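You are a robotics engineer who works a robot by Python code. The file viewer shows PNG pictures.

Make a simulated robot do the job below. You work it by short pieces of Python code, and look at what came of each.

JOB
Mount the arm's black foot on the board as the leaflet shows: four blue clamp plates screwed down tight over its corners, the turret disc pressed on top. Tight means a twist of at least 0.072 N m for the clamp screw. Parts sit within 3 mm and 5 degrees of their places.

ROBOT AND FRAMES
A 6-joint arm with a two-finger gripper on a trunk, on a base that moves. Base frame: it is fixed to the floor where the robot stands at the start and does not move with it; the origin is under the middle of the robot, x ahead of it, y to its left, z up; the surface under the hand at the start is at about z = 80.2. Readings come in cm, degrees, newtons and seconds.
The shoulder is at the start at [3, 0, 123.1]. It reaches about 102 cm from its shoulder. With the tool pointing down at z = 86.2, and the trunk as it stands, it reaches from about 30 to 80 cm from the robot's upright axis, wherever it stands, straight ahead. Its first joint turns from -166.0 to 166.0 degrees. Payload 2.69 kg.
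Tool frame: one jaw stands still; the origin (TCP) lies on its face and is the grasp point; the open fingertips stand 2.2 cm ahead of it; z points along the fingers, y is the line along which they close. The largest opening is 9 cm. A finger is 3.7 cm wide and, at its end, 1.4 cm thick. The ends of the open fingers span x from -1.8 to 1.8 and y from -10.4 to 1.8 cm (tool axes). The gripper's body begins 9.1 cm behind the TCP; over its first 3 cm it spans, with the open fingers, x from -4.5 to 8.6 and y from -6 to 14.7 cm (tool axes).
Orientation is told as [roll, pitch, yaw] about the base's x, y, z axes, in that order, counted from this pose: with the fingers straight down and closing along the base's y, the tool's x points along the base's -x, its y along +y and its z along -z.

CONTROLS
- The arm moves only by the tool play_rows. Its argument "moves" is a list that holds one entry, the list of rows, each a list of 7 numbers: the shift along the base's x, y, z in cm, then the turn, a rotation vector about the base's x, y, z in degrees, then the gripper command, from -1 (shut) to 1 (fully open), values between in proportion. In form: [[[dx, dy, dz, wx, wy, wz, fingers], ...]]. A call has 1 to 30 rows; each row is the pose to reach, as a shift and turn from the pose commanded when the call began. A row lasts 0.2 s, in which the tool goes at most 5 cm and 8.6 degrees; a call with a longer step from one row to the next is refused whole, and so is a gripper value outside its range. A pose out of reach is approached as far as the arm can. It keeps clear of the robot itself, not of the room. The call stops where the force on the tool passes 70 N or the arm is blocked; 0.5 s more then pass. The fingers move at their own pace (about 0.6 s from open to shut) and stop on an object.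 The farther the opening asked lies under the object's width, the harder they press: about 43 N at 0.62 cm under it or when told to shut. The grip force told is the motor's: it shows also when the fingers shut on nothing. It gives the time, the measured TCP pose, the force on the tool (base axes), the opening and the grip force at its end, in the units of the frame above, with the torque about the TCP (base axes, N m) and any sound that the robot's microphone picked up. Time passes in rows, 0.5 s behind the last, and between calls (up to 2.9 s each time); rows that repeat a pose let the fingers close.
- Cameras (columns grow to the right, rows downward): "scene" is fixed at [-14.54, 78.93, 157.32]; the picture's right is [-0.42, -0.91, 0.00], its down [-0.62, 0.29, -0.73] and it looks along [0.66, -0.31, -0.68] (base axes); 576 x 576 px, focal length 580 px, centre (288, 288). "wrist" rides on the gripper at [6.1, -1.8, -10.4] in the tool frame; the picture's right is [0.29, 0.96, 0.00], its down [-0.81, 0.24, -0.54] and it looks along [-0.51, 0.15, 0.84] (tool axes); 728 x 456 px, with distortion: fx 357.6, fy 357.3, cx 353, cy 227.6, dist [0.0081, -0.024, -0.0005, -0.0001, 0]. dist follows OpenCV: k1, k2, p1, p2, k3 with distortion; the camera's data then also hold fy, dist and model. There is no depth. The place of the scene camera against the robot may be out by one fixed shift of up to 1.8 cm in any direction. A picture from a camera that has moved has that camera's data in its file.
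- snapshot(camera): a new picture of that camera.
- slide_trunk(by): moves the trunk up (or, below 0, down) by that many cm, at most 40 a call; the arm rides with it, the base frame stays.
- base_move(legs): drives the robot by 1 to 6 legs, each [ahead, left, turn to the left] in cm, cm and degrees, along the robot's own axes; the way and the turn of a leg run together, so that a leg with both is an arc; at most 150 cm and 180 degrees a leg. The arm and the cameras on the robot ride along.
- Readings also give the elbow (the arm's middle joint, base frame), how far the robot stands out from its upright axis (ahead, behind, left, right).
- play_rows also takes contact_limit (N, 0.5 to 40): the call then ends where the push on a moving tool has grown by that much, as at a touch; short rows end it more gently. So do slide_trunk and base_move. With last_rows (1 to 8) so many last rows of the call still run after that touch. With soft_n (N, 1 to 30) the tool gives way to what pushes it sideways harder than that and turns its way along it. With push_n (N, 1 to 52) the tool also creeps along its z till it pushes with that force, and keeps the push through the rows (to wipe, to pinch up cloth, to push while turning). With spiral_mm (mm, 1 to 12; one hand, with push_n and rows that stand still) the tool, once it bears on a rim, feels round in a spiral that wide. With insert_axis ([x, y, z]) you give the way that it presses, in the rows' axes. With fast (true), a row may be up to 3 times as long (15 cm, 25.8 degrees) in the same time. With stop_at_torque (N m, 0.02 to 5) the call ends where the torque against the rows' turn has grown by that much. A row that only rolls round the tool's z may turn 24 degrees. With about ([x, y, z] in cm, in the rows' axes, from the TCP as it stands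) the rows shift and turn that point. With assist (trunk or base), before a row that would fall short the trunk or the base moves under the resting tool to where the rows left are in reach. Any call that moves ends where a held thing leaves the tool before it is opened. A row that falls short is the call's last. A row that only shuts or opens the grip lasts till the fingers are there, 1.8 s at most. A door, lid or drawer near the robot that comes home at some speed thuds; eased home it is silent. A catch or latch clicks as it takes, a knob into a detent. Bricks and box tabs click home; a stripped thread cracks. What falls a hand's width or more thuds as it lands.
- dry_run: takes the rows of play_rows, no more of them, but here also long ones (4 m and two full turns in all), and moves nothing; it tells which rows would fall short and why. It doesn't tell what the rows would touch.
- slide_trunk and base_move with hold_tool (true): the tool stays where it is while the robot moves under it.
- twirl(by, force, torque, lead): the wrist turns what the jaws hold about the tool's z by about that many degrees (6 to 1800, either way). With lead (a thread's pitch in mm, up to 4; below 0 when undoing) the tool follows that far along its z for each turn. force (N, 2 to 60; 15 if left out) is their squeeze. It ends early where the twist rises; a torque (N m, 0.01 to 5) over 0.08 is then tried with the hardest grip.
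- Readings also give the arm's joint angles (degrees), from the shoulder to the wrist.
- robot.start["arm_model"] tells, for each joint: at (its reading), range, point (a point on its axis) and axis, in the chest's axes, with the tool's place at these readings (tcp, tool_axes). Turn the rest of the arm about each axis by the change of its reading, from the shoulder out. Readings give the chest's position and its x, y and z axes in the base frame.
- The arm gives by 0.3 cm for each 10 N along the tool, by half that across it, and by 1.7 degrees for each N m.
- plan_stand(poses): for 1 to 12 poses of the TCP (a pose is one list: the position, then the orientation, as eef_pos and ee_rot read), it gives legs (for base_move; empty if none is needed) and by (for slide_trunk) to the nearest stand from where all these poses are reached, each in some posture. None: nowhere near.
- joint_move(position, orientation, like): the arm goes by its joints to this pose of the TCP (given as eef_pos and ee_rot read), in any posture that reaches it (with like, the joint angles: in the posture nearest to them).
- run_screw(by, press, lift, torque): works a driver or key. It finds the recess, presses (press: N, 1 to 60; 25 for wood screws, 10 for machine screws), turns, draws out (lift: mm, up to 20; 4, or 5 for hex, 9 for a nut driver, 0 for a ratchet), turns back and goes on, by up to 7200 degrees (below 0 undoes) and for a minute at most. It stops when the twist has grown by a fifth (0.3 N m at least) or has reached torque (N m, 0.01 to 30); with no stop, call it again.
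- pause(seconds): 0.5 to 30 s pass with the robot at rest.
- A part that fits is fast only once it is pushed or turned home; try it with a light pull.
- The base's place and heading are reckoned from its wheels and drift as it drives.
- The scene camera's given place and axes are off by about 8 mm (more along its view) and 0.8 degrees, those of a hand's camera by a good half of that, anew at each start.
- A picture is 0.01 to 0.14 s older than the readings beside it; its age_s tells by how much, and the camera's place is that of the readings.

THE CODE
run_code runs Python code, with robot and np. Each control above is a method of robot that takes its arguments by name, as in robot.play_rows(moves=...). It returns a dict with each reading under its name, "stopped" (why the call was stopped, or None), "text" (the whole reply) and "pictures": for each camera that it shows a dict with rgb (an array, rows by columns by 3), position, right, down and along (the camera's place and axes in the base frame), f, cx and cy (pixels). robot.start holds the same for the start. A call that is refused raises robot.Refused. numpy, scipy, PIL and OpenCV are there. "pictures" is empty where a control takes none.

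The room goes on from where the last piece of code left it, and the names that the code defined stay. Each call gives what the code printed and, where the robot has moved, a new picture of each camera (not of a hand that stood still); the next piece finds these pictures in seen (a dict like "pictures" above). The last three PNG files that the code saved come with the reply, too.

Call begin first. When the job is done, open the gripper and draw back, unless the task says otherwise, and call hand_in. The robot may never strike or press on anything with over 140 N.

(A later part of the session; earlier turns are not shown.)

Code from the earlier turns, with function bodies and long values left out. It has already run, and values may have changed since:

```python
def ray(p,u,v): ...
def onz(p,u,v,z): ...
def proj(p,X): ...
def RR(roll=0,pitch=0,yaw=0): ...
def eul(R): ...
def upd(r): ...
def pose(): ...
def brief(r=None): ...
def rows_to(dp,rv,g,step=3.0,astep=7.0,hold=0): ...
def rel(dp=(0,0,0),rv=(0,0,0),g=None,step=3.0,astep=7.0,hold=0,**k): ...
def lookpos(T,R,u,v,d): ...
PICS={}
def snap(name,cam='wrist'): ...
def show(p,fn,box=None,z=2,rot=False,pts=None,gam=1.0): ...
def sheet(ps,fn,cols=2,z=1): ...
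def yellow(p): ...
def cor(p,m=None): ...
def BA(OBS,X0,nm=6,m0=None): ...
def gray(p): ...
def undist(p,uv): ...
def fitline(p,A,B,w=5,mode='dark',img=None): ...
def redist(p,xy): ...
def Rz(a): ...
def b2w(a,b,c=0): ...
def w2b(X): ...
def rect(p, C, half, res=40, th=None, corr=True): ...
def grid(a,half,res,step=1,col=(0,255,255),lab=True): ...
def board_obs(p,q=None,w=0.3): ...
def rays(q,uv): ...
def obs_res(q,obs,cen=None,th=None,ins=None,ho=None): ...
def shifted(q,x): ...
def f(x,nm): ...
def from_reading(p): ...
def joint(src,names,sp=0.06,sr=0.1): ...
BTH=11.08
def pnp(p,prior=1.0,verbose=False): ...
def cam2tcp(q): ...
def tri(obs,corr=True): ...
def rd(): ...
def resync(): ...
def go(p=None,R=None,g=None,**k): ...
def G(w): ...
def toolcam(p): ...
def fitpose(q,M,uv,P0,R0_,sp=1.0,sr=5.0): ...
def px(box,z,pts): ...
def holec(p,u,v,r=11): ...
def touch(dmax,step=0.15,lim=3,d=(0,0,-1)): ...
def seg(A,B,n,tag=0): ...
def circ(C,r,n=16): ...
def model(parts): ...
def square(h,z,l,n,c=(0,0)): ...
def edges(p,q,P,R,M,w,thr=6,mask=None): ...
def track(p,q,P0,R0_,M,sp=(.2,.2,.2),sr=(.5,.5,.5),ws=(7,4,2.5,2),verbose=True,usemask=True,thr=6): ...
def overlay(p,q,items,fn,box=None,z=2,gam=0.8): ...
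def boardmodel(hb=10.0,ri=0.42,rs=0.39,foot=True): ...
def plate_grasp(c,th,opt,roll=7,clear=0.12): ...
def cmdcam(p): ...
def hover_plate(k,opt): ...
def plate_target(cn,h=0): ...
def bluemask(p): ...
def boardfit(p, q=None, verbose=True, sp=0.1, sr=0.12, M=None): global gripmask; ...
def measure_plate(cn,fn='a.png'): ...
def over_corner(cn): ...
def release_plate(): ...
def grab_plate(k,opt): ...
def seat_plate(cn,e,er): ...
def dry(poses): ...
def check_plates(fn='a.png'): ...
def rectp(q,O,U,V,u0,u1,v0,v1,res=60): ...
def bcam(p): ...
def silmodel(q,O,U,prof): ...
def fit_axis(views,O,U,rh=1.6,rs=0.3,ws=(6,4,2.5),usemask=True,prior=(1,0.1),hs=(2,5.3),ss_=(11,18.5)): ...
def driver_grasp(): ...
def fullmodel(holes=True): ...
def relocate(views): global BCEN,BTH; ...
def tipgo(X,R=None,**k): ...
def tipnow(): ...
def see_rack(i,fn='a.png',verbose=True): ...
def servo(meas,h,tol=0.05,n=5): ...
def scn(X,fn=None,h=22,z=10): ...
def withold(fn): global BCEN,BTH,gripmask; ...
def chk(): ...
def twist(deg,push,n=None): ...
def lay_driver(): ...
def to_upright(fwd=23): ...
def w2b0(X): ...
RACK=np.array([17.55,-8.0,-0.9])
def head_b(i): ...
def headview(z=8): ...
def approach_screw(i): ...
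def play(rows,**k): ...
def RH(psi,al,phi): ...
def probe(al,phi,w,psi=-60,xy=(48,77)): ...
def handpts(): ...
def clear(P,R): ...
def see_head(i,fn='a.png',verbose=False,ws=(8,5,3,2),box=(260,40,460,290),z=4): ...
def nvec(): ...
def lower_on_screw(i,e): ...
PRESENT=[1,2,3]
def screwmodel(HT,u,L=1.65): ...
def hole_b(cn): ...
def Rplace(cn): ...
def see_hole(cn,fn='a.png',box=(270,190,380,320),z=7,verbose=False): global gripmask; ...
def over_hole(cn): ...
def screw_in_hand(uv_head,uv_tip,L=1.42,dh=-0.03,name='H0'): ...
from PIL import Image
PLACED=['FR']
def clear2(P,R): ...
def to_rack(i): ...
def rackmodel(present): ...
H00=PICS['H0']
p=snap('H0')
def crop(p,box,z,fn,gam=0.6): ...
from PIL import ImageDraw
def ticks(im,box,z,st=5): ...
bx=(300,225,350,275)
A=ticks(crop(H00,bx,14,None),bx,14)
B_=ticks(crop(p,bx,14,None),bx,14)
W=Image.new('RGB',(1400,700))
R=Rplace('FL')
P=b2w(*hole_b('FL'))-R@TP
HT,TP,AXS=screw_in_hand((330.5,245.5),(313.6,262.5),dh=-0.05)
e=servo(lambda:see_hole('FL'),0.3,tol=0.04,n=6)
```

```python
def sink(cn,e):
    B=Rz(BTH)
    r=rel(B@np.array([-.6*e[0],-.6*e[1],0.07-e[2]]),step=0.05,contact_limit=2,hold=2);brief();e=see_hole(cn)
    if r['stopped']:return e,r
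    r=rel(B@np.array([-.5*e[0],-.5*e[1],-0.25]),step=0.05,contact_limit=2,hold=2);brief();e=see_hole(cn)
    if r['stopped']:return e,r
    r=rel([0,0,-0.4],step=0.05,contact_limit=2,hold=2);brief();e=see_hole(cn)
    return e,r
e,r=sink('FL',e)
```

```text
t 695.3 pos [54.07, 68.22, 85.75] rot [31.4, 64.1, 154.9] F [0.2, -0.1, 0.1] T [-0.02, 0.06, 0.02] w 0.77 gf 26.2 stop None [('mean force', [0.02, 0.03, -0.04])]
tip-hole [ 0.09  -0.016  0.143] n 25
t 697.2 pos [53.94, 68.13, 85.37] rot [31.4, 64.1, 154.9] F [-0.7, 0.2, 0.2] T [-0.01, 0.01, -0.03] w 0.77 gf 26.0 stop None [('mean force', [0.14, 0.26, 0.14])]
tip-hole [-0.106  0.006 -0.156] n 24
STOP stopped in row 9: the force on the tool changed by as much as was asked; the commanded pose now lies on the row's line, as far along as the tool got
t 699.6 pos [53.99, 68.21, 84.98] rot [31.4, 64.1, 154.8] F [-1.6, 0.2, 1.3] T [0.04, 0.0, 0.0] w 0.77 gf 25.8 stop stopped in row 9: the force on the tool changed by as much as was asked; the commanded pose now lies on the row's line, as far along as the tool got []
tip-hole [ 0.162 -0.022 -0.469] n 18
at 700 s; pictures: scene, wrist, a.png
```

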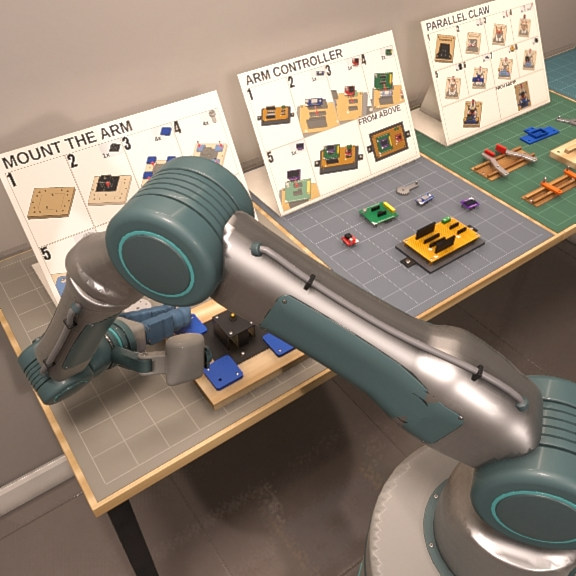

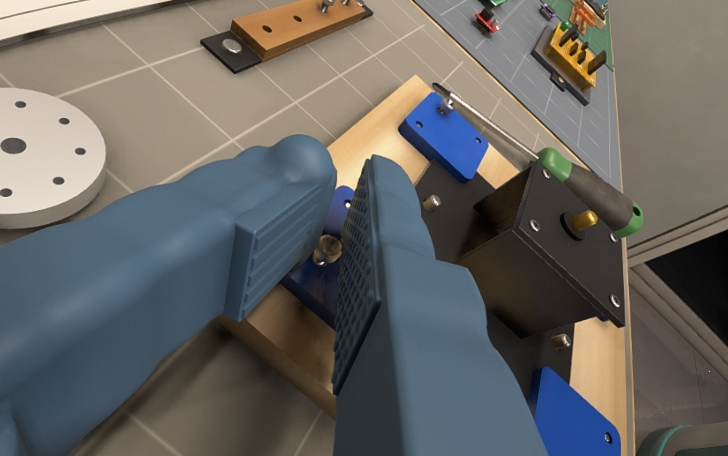

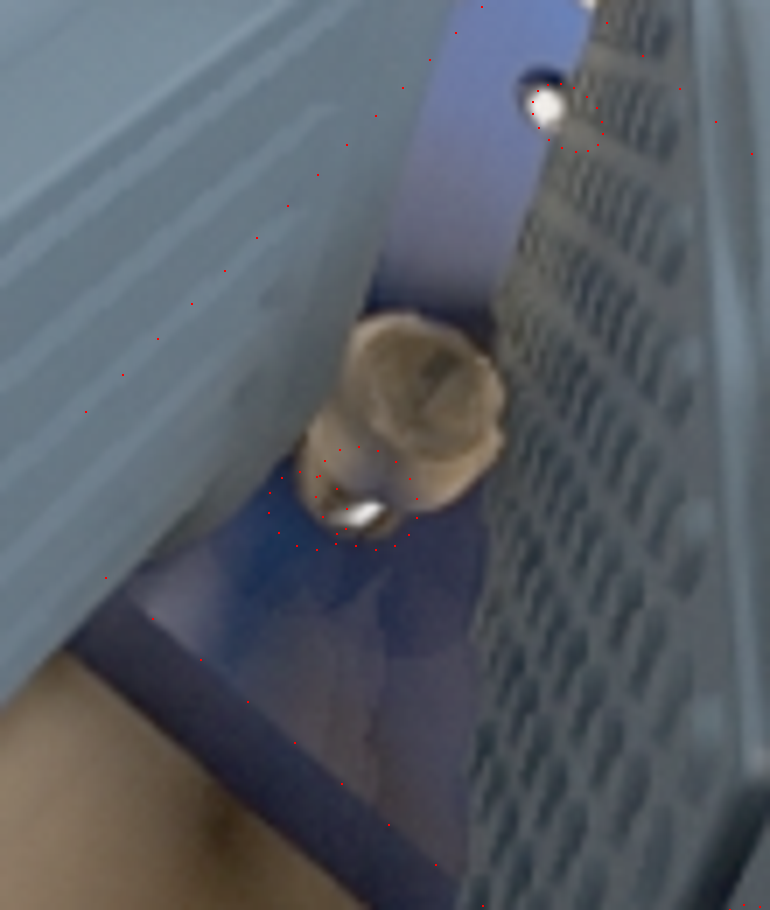

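```python
def release_screw(cn):
    r=rel([0,0,0.03],g=G(1.35),hold=3);brief()
    r=rel([0,0,0.3],step=0.1);r=rel([0,0,1.5],step=0.3,hold=1);brief()
    p=snap('o1');crop(p,(230,220,370,360),6,'a.png',gam=0.8)
    r=rel([0,0,7],step=1.5,hold=1);brief();PLACED.append(cn)
release_screw('FL')
```

```text
t 700.7 pos [53.94, 68.27, 85.24] rot [31.6, 64.0, 154.9] F [-2.3, -1.1, 3.3] T [0.0, 0.02, 0.01] w 1.34 gf 0.1 stop None [('mean force', [-2.02, -0.67, 4.15])]
t 703.0 pos [54.01, 68.23, 86.87] rot [31.6, 63.9, 155.1] F [0.5, -0.6, 0.0] T [0.01, 0.0, -0.01] w 1.4 gf 0.0 stop None []
t 704.7 pos [54.17, 68.19, 93.99] rot [31.4, 63.8, 154.9] F [0.3, -0.3, -0.3] T [-0.02, -0.01, 0.01] w 1.4 gf 0.2 stop None []
at 705 s; pictures: scene, wrist, a.png
```

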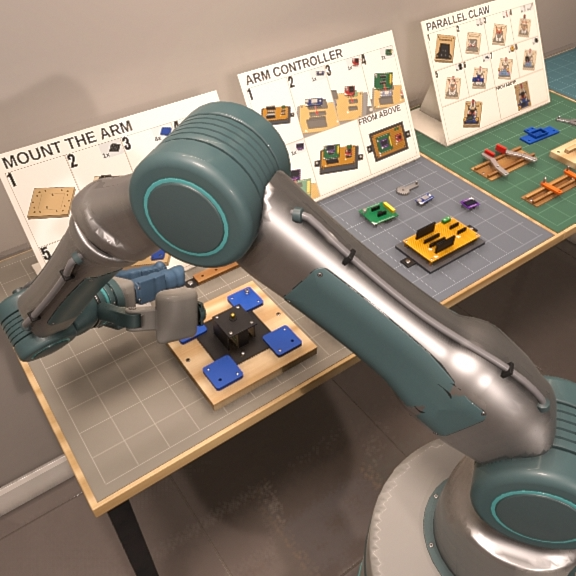

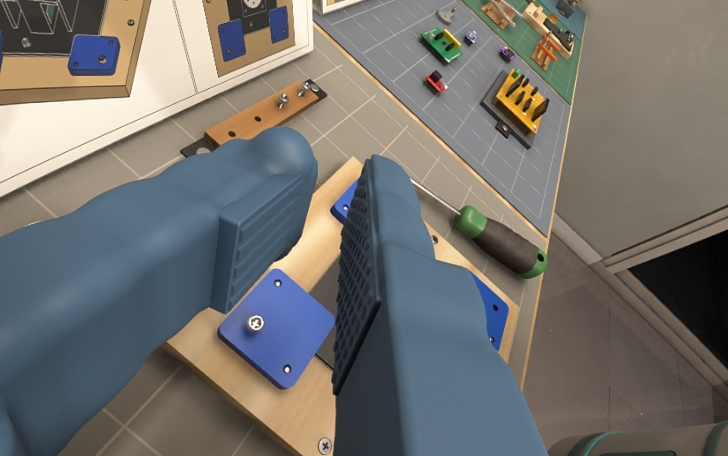

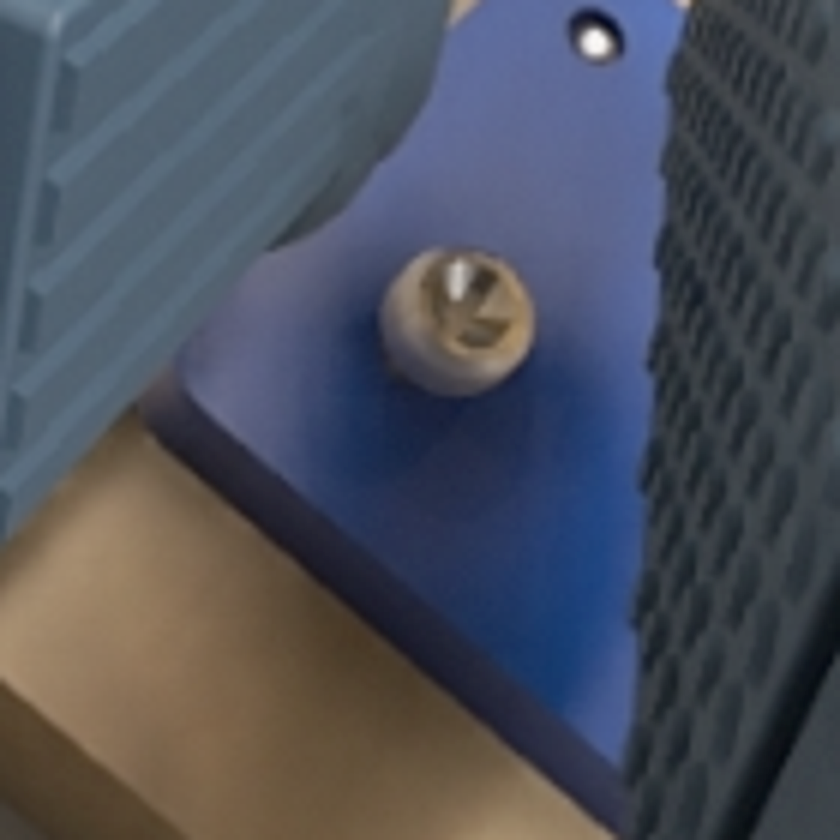

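```python
e=to_rack(2);e=see_head(2,fn='b.png',box=(170,200,390,420),z=4,verbose=True)
if np.linalg.norm(e[:2])<0.4 and abs(e[2]-2)<0.3: e=lower_on_screw(2,e)
```

```text
leaflet 1.7 tower 3.8 board+plates 2.3 disc 3.9 driver 9.0 mat 1.5 FR 5.4 FL 3.1
t 712.1 pos [67.61, 53.95, 85.33] rot [27.9, 63.6, 151.4] F [0.5, -1.0, 0.0] T [-0.02, -0.04, 0.01] w 1.4 gf 0.0 stop None []
[-16.8, 58.5, 0.0, 85.5, -78.5, 69.6, -51.5]
hand-screw [ 0.056 -0.136  1.959]
track n 82 med 0.16 d [0.008 0.062 0.016 0.003 0.009 0.158] sig [0.003 0.007 0.018 0.12  0.149 0.05 ]
hand-screw [ 0.056 -0.135  1.961]
hand-screw [-0.134  0.048  0.631]
hand-screw [-0.073 -0.021  0.289]
t 716.4 pos [67.41, 53.91, 83.53] rot [27.8, 63.4, 151.7] F [1.6, -0.8, 2.7] T [0.02, -0.06, 0.03] w 1.34 gf 0.0 stop None [('mean force', [0.21, -0.72, 3.3])]
hand-screw [-0.034 -0.085  0.094]
along pad normal 0.06 heading 0.07
at 716 s; pictures: scene, wrist, b.png, a.png
```

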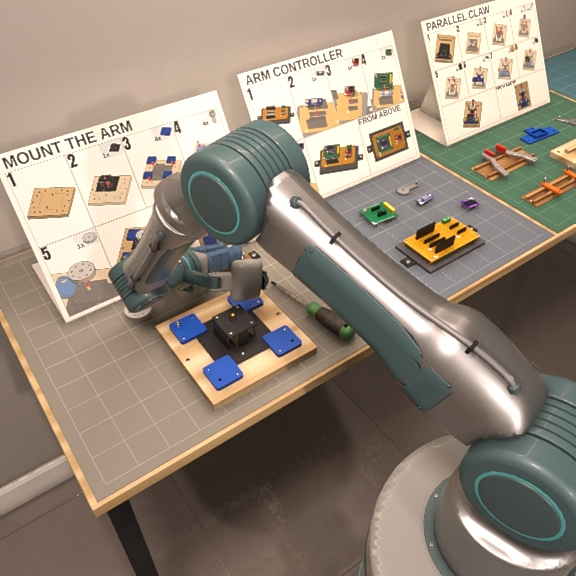

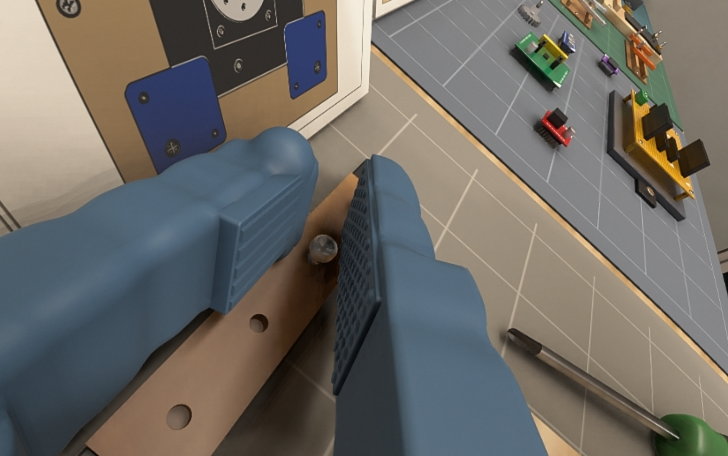

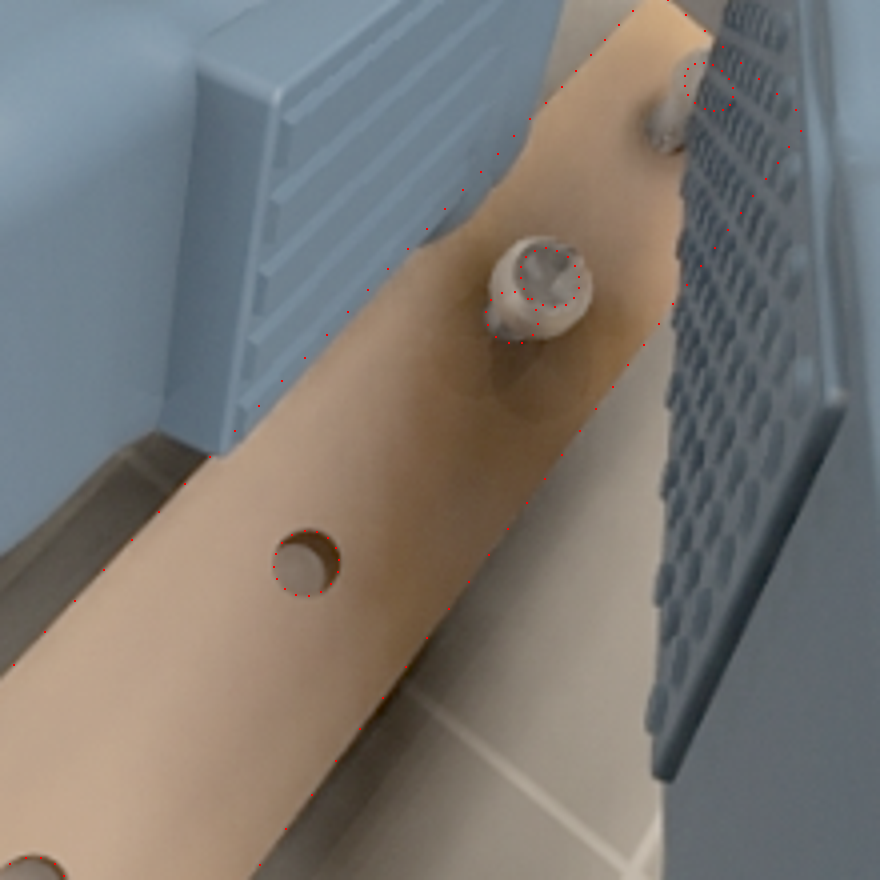

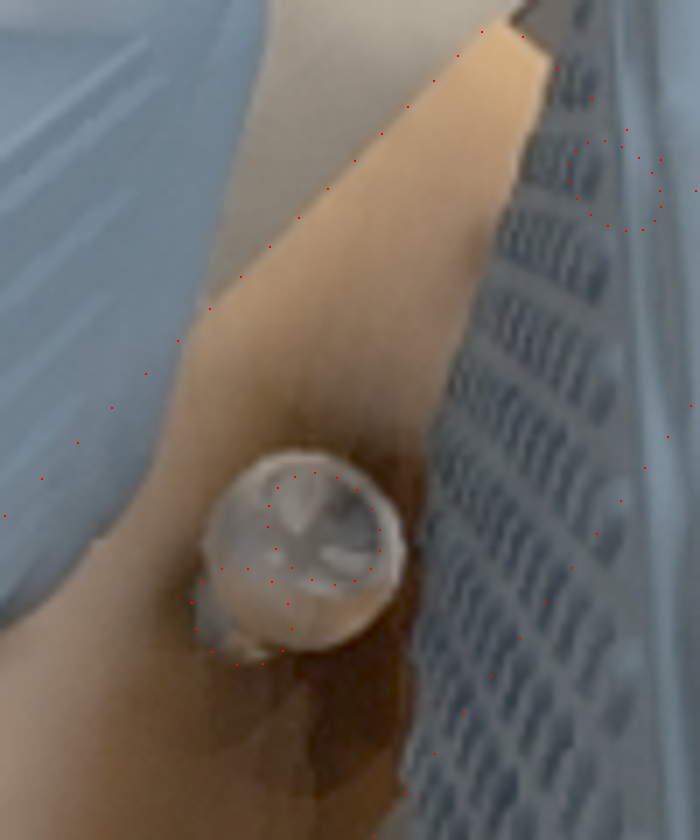

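```python
n,h=nvec()
r=rel(-n*0.07-h*0.1,step=0.1,hold=1)
r=rel([0,0,0],g=G(0.82),hold=4);brief();e=see_head(2,box=(280,190,380,290),z=8)
print('along pad normal %.2f heading %.2f'%(n@Rz(BTH)@e,h@Rz(BTH)@e))
```

```text
t 718.6 pos [67.28, 54.3, 83.38] rot [27.4, 63.4, 151.1] F [0.0, 0.4, -0.2] T [-0.01, -0.02, 0.02] w 0.78 gf 1.5 stop None [('mean force', [0.14, -0.39, 0.93])]
hand-screw [-0.014  0.156 -0.014]
along pad normal -0.04 heading -0.15
at 719 s; pictures: scene, wrist, a.png
```

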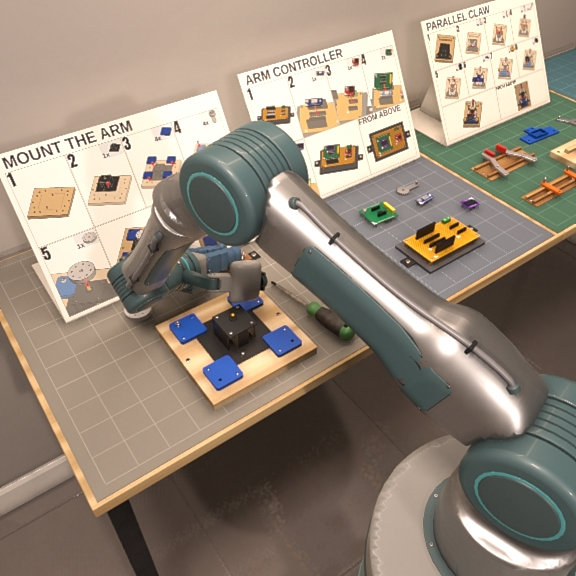

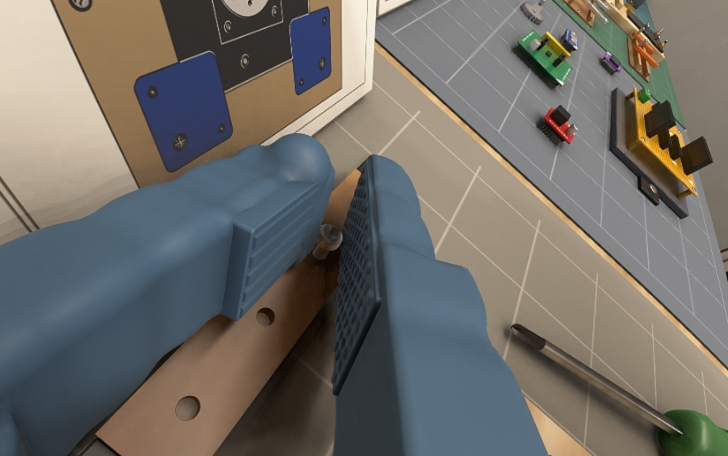

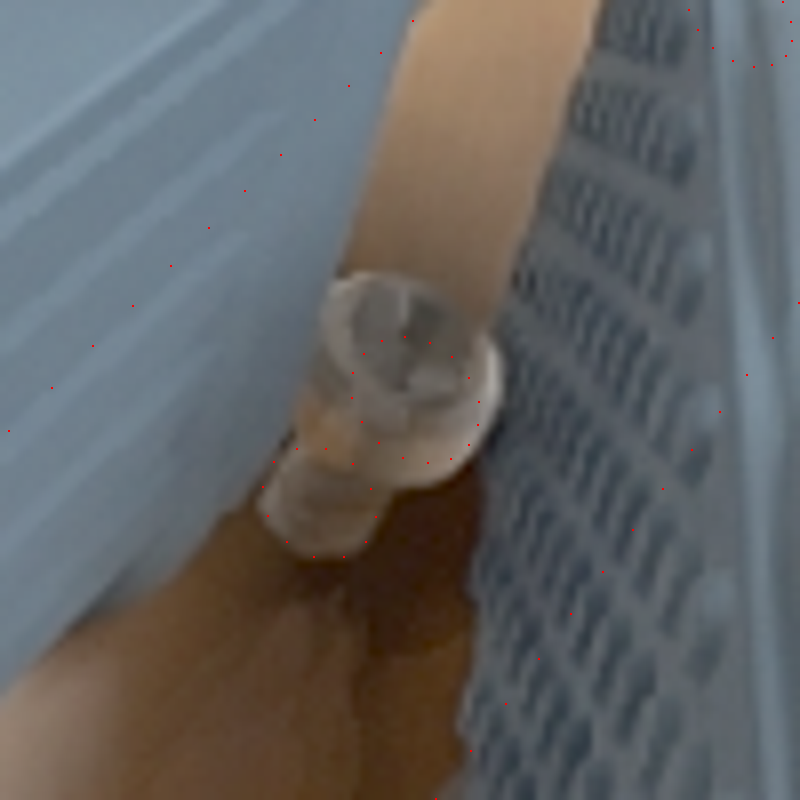

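```python
r=rel([0,0,0.05],g=G(1.35),hold=3);brief();e=see_head(2,fn='b.png',box=(280,190,380,290),z=8)
r=rel(n*0.07+h*0.12,step=0.05,hold=2);brief();e=see_head(2,box=(280,190,380,290),z=8)
print('along pad normal %.2f heading %.2f'%(n@Rz(BTH)@e,h@Rz(BTH)@e))
```

```text
t 719.8 pos [67.3, 54.14, 83.42] rot [27.6, 63.4, 151.3] F [-2.4, -1.2, 3.5] T [0.0, 0.02, 0.01] w 1.19 gf 0.1 stop None [('mean force', [-3.08, -0.41, 3.99])]
hand-screw [-0.063  0.126  0.089]
t 720.9 pos [67.31, 54.12, 83.42] rot [27.3, 63.4, 151.3] F [-0.9, 0.9, 4.2] T [0.03, -0.05, -0.01] w 1.29 gf 0.0 stop None [('mean force', [-1.79, 1.33, 4.16])]
hand-screw [-0.055  0.108  0.088]
along pad normal 0.02 heading -0.12
at 721 s; pictures: scene, wrist, b.png, a.png
```

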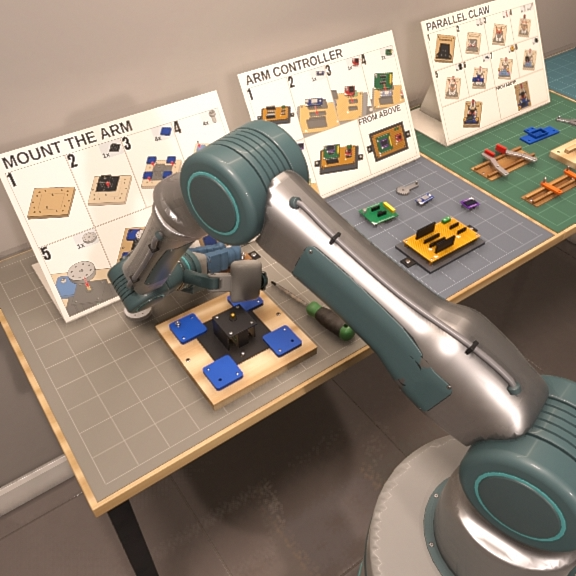

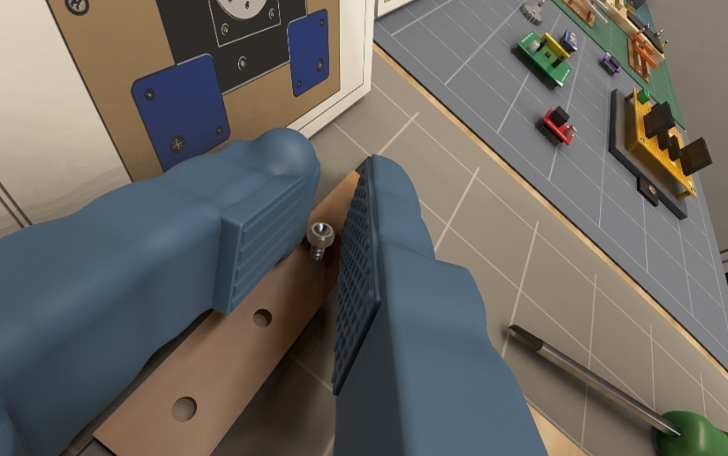

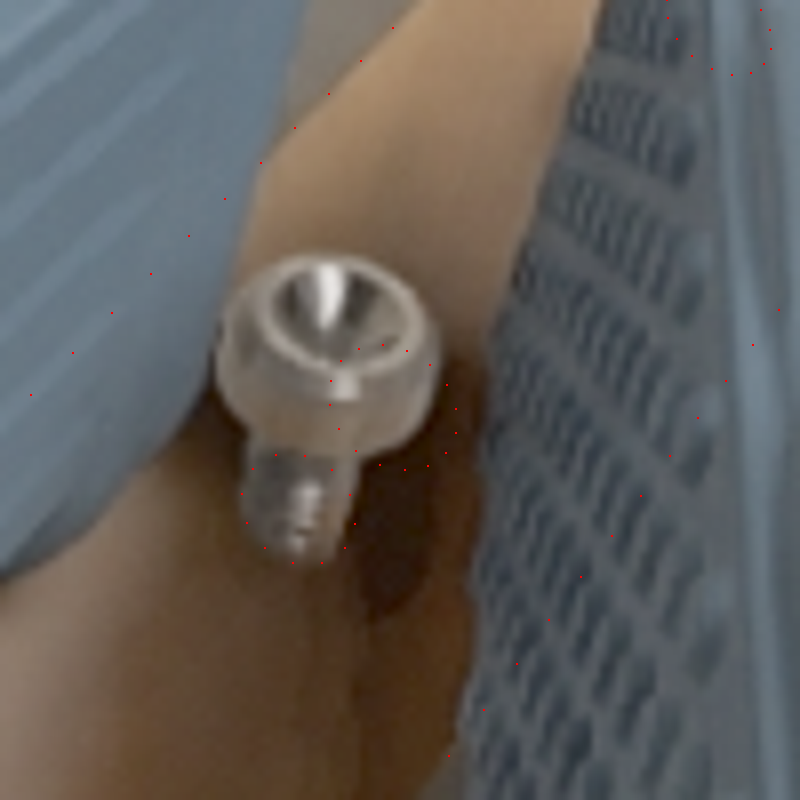

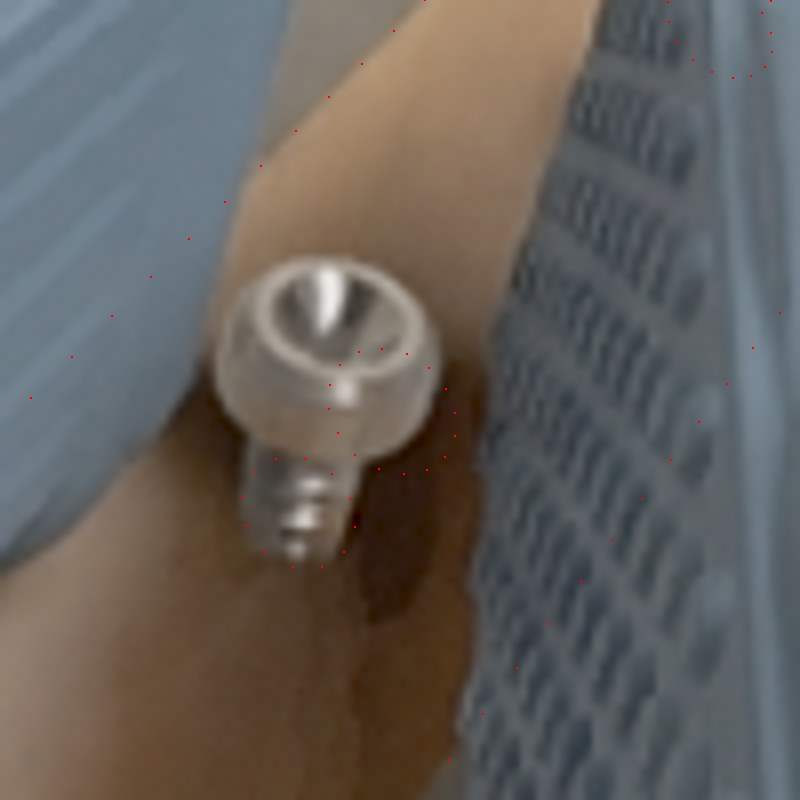

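```python
r=rel([0,0,0.2],step=0.1,hold=2);brief()
def head_off(i,uv):
    p=PICS['r'];q=cmdcam(p);M=rackmodel([j for j in PRESENT if j!=i])
    Pk,Rk=track(p,q,b2w(*RACK),Rz(BTH),M,sp=(.2,.2,.08),sr=(.15,.15,.3),ws=(8,5,3,2))
    tip=Pk+Rk@np.array([0,4.5-3*i,-0.37]);o,d=ray(q,*uv);d=d/np.linalg.norm(d);b=(tip-o)@d
    t=b-np.sqrt(1.42**2-((tip-o)@(tip-o)-b*b));X=o+t*d-tip
    n,h=nvec();print('head off: n %.2f h %.2f z %.2f'%(X@n,X@h,X[2]-1.42));return X
e=see_head(2,box=(280,190,380,290),z=8)
print('along pad normal %.2f heading %.2f'%(n@Rz(BTH)@e,h@Rz(BTH)@e))
X=head_off(2,(321,232))
```

```text
t 721.8 pos [67.48, 54.05, 83.39] rot [27.5, 63.4, 151.3] F [0.4, -0.9, 0.1] T [0.01, 0.0, 0.03] w 1.31 gf 0.1 stop None [('mean force', [0.02, -0.18, 0.41])]
hand-screw [-0.013 -0.06   0.164]
along pad normal 0.03 heading 0.05
track n 75 med 0.17 d [-0.046  0.017  0.013 -0.044 -0.008 -0.02 ] sig [0.003 0.005 0.015 0.129 0.149 0.044]
head off: n -0.28 h 0.50 z -0.12
at 722 s; pictures: scene, wrist, a.png
```

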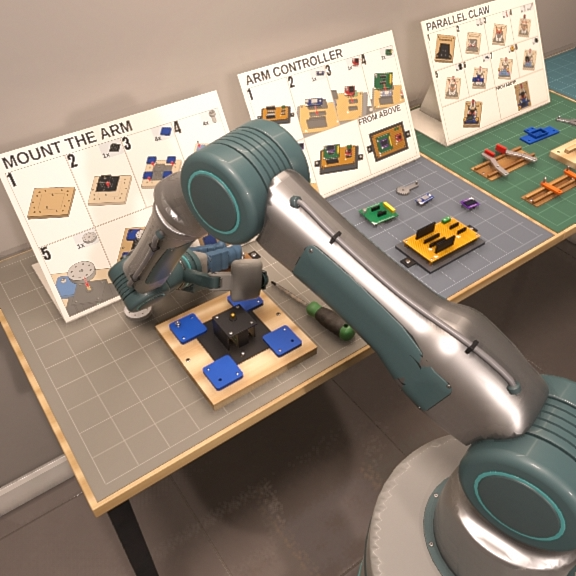

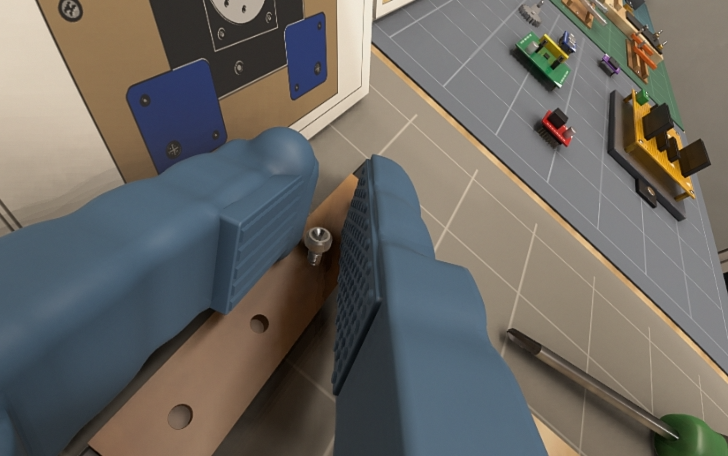

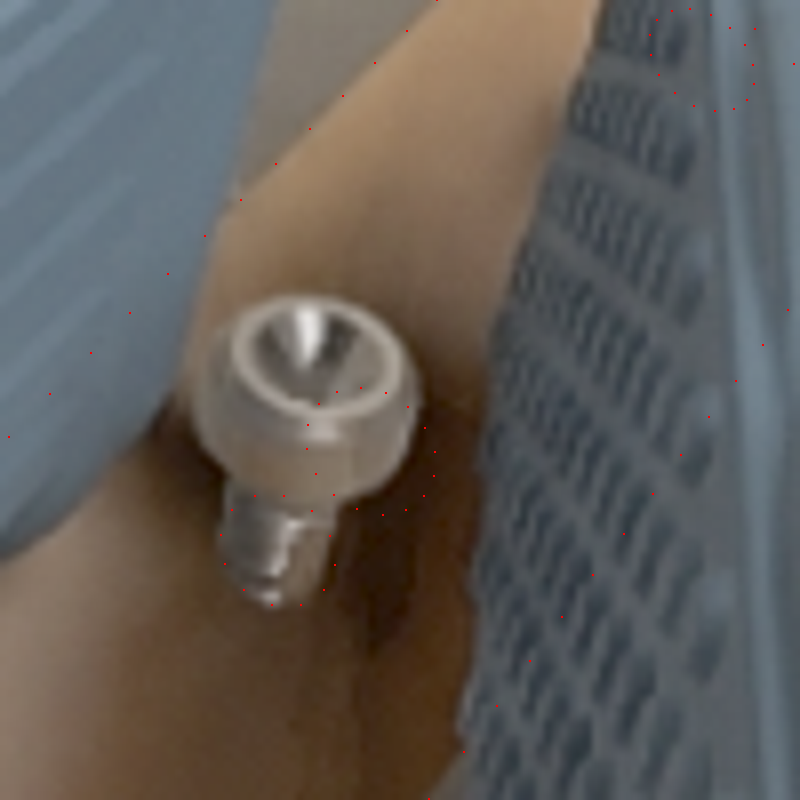

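```python
r=rel(h*0.33-n*0.12,step=0.07,contact_limit=2,hold=2);brief();e=see_head(2,box=(280,190,380,290),z=8)
print('along pad normal %.2f heading %.2f'%(n@Rz(BTH)@e,h@Rz(BTH)@e))
```

```text
t 723.6 pos [67.67, 53.82, 83.53] rot [27.5, 63.4, 151.3] F [0.1, 0.3, 1.0] T [-0.01, 0.01, -0.02] w 1.31 gf 0.1 stop None [('mean force', [-0.25, 0.04, 0.14])]
hand-screw [ 0.137 -0.382  0.178]
along pad normal -0.00 heading 0.41
at 724 s; pictures: scene, wrist, a.png
```

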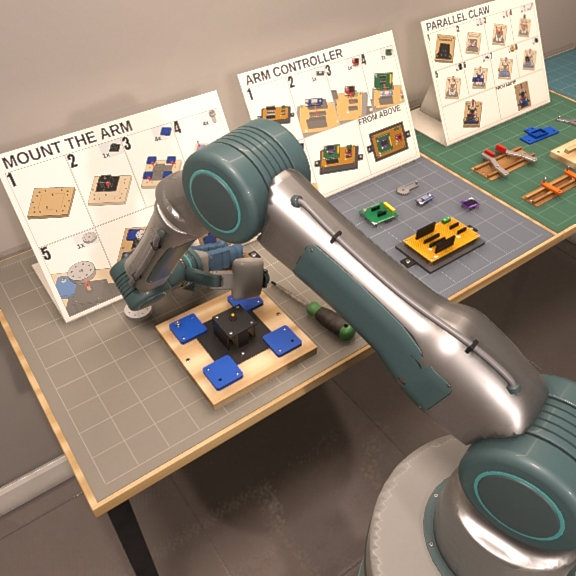

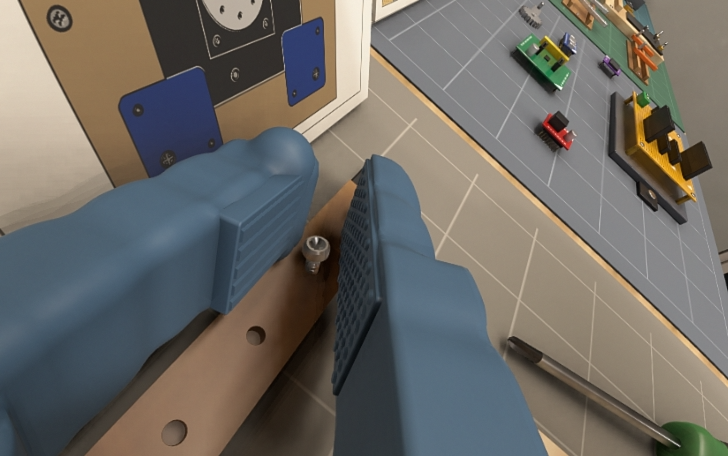

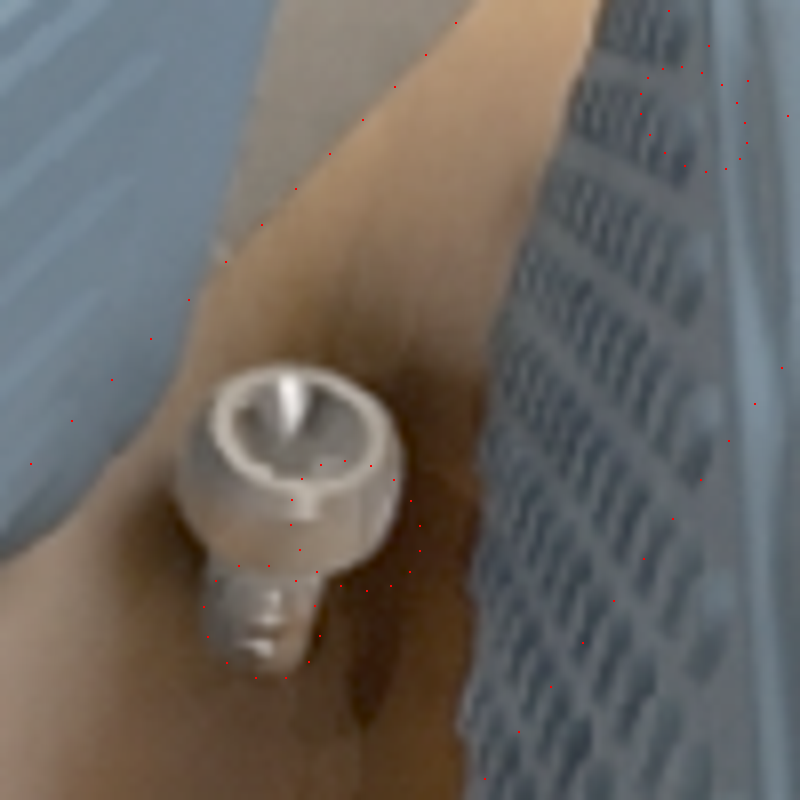

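```python
r=rel(-n*0.12+h*0.04+[0,0,-0.12],step=0.07,hold=2);brief();e=see_head(2,fn='b.png',box=(280,190,380,290),z=8)
r=rel([0,0,0],g=G(0.85),hold=4);brief();e=see_head(2,box=(280,190,380,290),z=8)
print('along pad normal %.2f heading %.2f'%(n@Rz(BTH)@e,h@Rz(BTH)@e))
```

```text
t 724.7 pos [67.74, 53.82, 83.32] rot [27.6, 63.4, 151.4] F [0.0, -0.7, 0.7] T [0.0, 0.0, -0.01] w 1.31 gf 0.0 stop None [('mean force', [-0.43, 0.2, 0.33])]
hand-screw [ 0.314 -0.296 -0.015]
t 726.1 pos [67.81, 54.02, 83.46] rot [27.7, 63.4, 151.5] F [0.8, -0.3, -0.2] T [-0.01, 0.02, -0.02] w 0.83 gf 0.8 stop None [('mean force', [0.03, 0.15, -0.1])]
hand-screw [ 0.357 -0.308  0.058]
along pad normal -0.23 heading 0.41
at 726 s; pictures: scene, wrist, b.png, a.png
```

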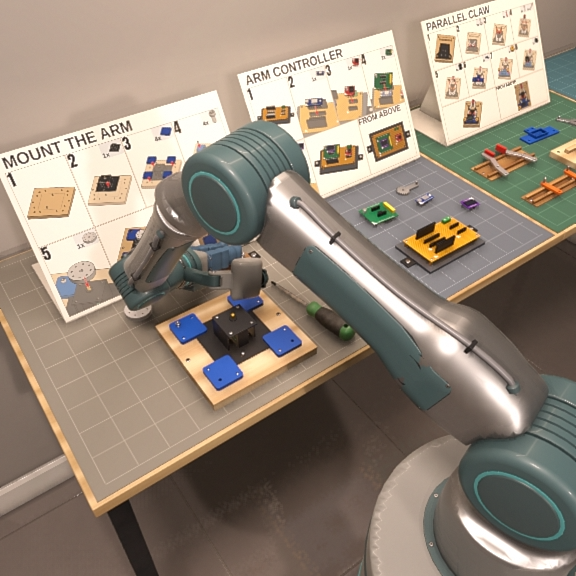

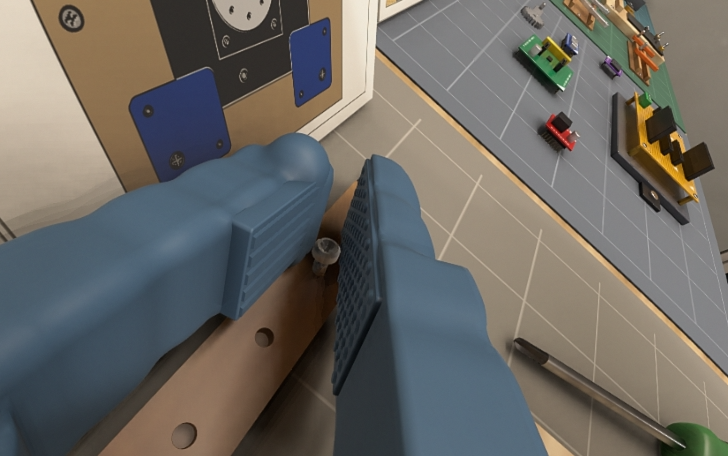

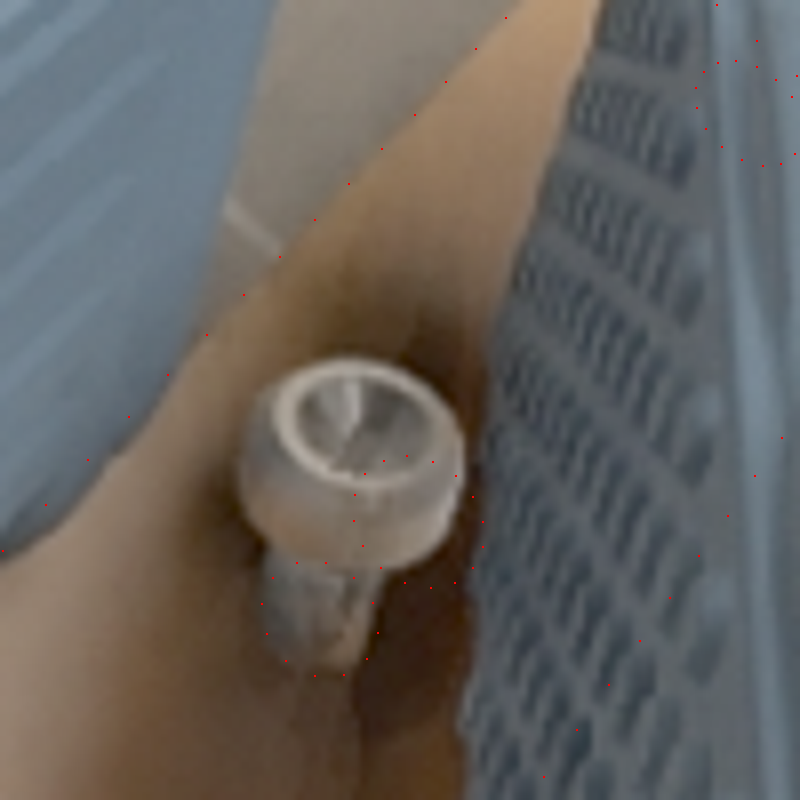

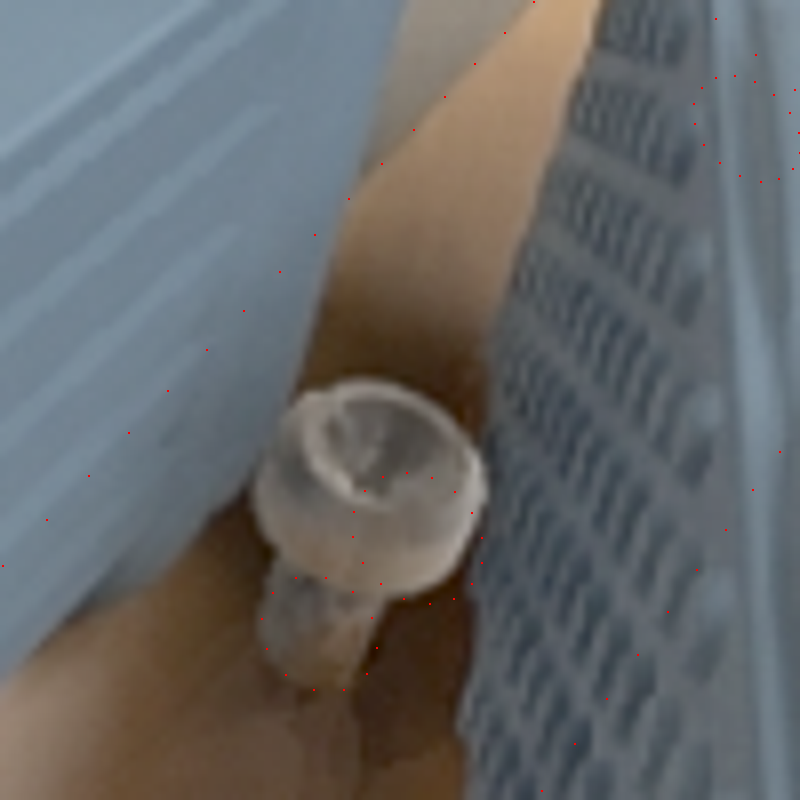

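```python
r=rel(n*0.12-h*0.18,step=0.04,hold=2);brief();e=see_head(2,fn='b.png',box=(280,190,380,290),z=8)
print('along pad normal %.2f heading %.2f'%(n@Rz(BTH)@e,h@Rz(BTH)@e))
d=-Rz(BTH)@(e*[1,1,0])*0.8
r=rel(d+[0,0,0.03],step=0.04,hold=2);brief();e=see_head(2,box=(280,190,380,290),z=8)
print('along pad normal %.2f heading %.2f'%(n@Rz(BTH)@e,h@Rz(BTH)@e))
```

```text
t 727.8 pos [67.64, 53.88, 83.35] rot [27.7, 63.4, 151.5] F [0.0, 0.4, 0.1] T [-0.02, -0.02, 0.02] w 0.88 gf 0.8 stop None [('mean force', [0.26, 0.47, 0.19])]
hand-screw [ 0.195 -0.218  0.078]
along pad normal -0.11 heading 0.27
t 729.5 pos [67.46, 53.95, 83.53] rot [27.7, 63.4, 151.5] F [0.0, -0.3, -0.3] T [-0.03, -0.01, 0.0] w 0.88 gf 1.2 stop None [('mean force', [-0.22, -0.19, -0.03])]
hand-screw [ 0.02  -0.036  0.131]
along pad normal -0.01 heading 0.04
at 730 s; pictures: scene, wrist, b.png, a.png
```

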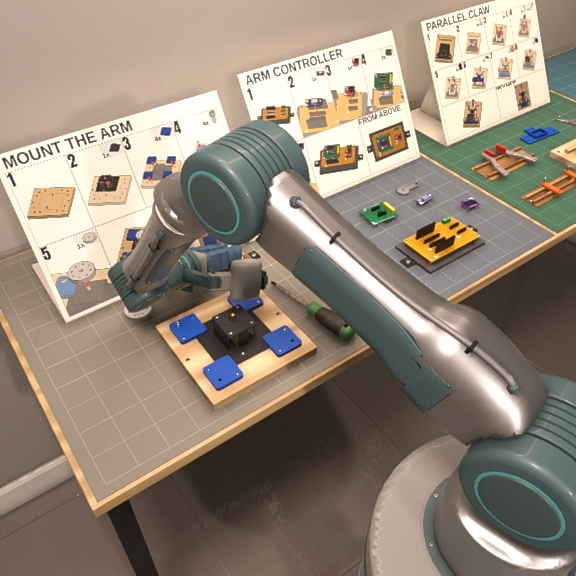

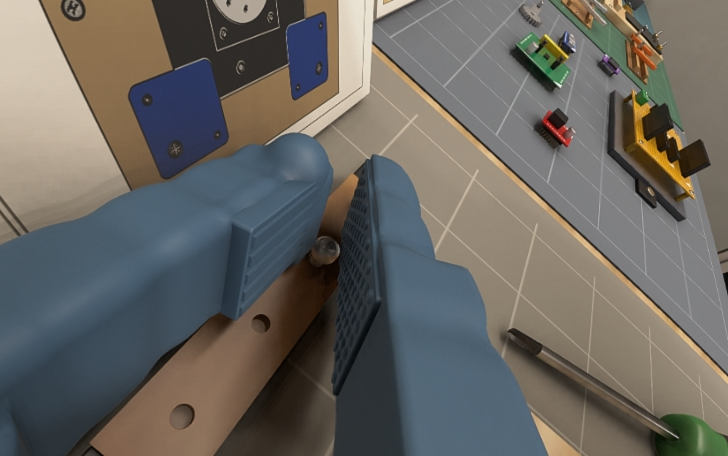

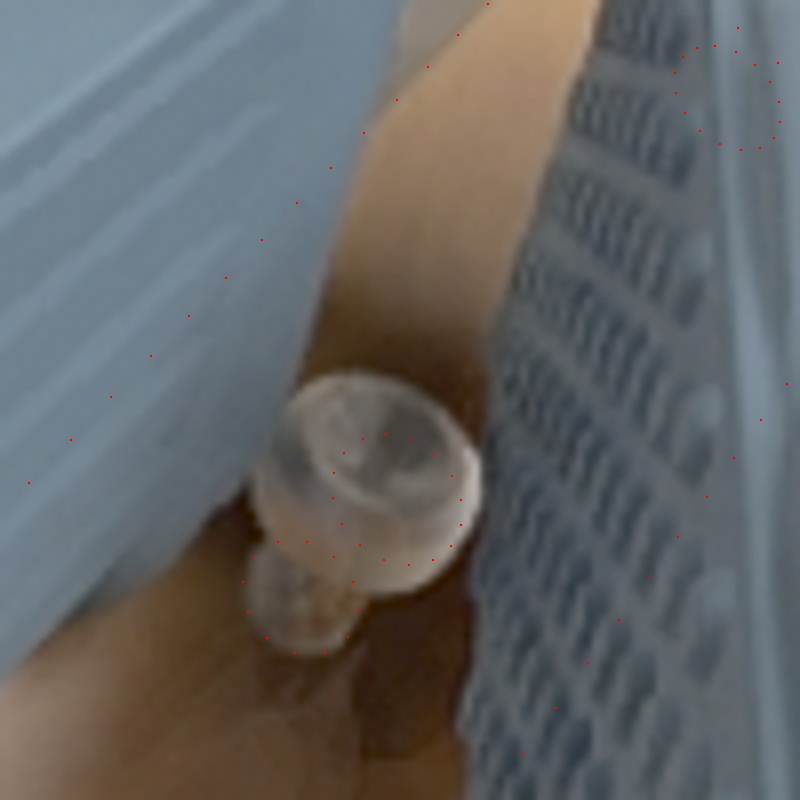

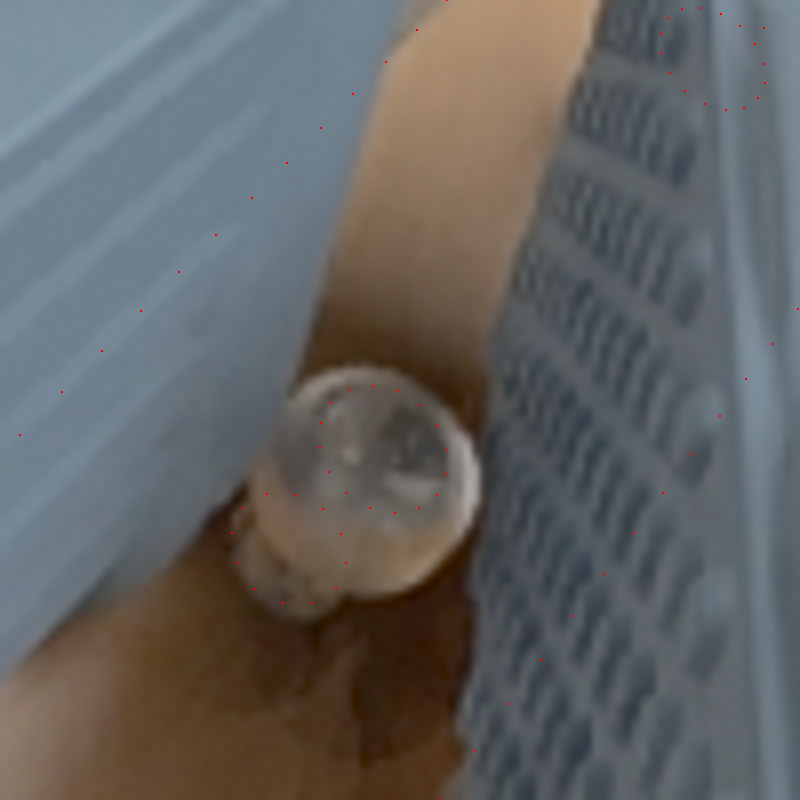

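```python
r=rel([0,0,-0.1],step=0.04,hold=2);brief();e=see_head(2,fn='b.png',box=(280,190,380,290),z=8)
print('along pad normal %.2f heading %.2f'%(n@Rz(BTH)@e,h@Rz(BTH)@e))
if abs(h@Rz(BTH)@e-0.04)<0.07:
    r=rel([0,0,0],g=G(0.52),hold=4);brief();e=see_head(2,box=(280,190,380,290),z=8)
```

```text
t 730.7 pos [67.48, 53.99, 83.32] rot [27.7, 63.4, 151.5] F [-0.1, 0.7, 0.9] T [0.0, -0.02, 0.03] w 0.88 gf 1.4 stop None [('mean force', [0.48, -0.03, 1.24])]
hand-screw [-0.022 -0.027  0.03 ]
along pad normal 0.03 heading 0.02
t 732.1 pos [67.53, 53.99, 83.29] rot [27.8, 63.4, 151.6] F [0.4, 1.3, 0.2] T [-0.01, -0.03, -0.01] w 0.76 gf 25.7 stop None [('mean force', [0.63, 0.3, 0.55])]
hand-screw [ 0.019 -0.035 -0.004]
at 732 s; pictures: scene, wrist, b.png, a.png
```

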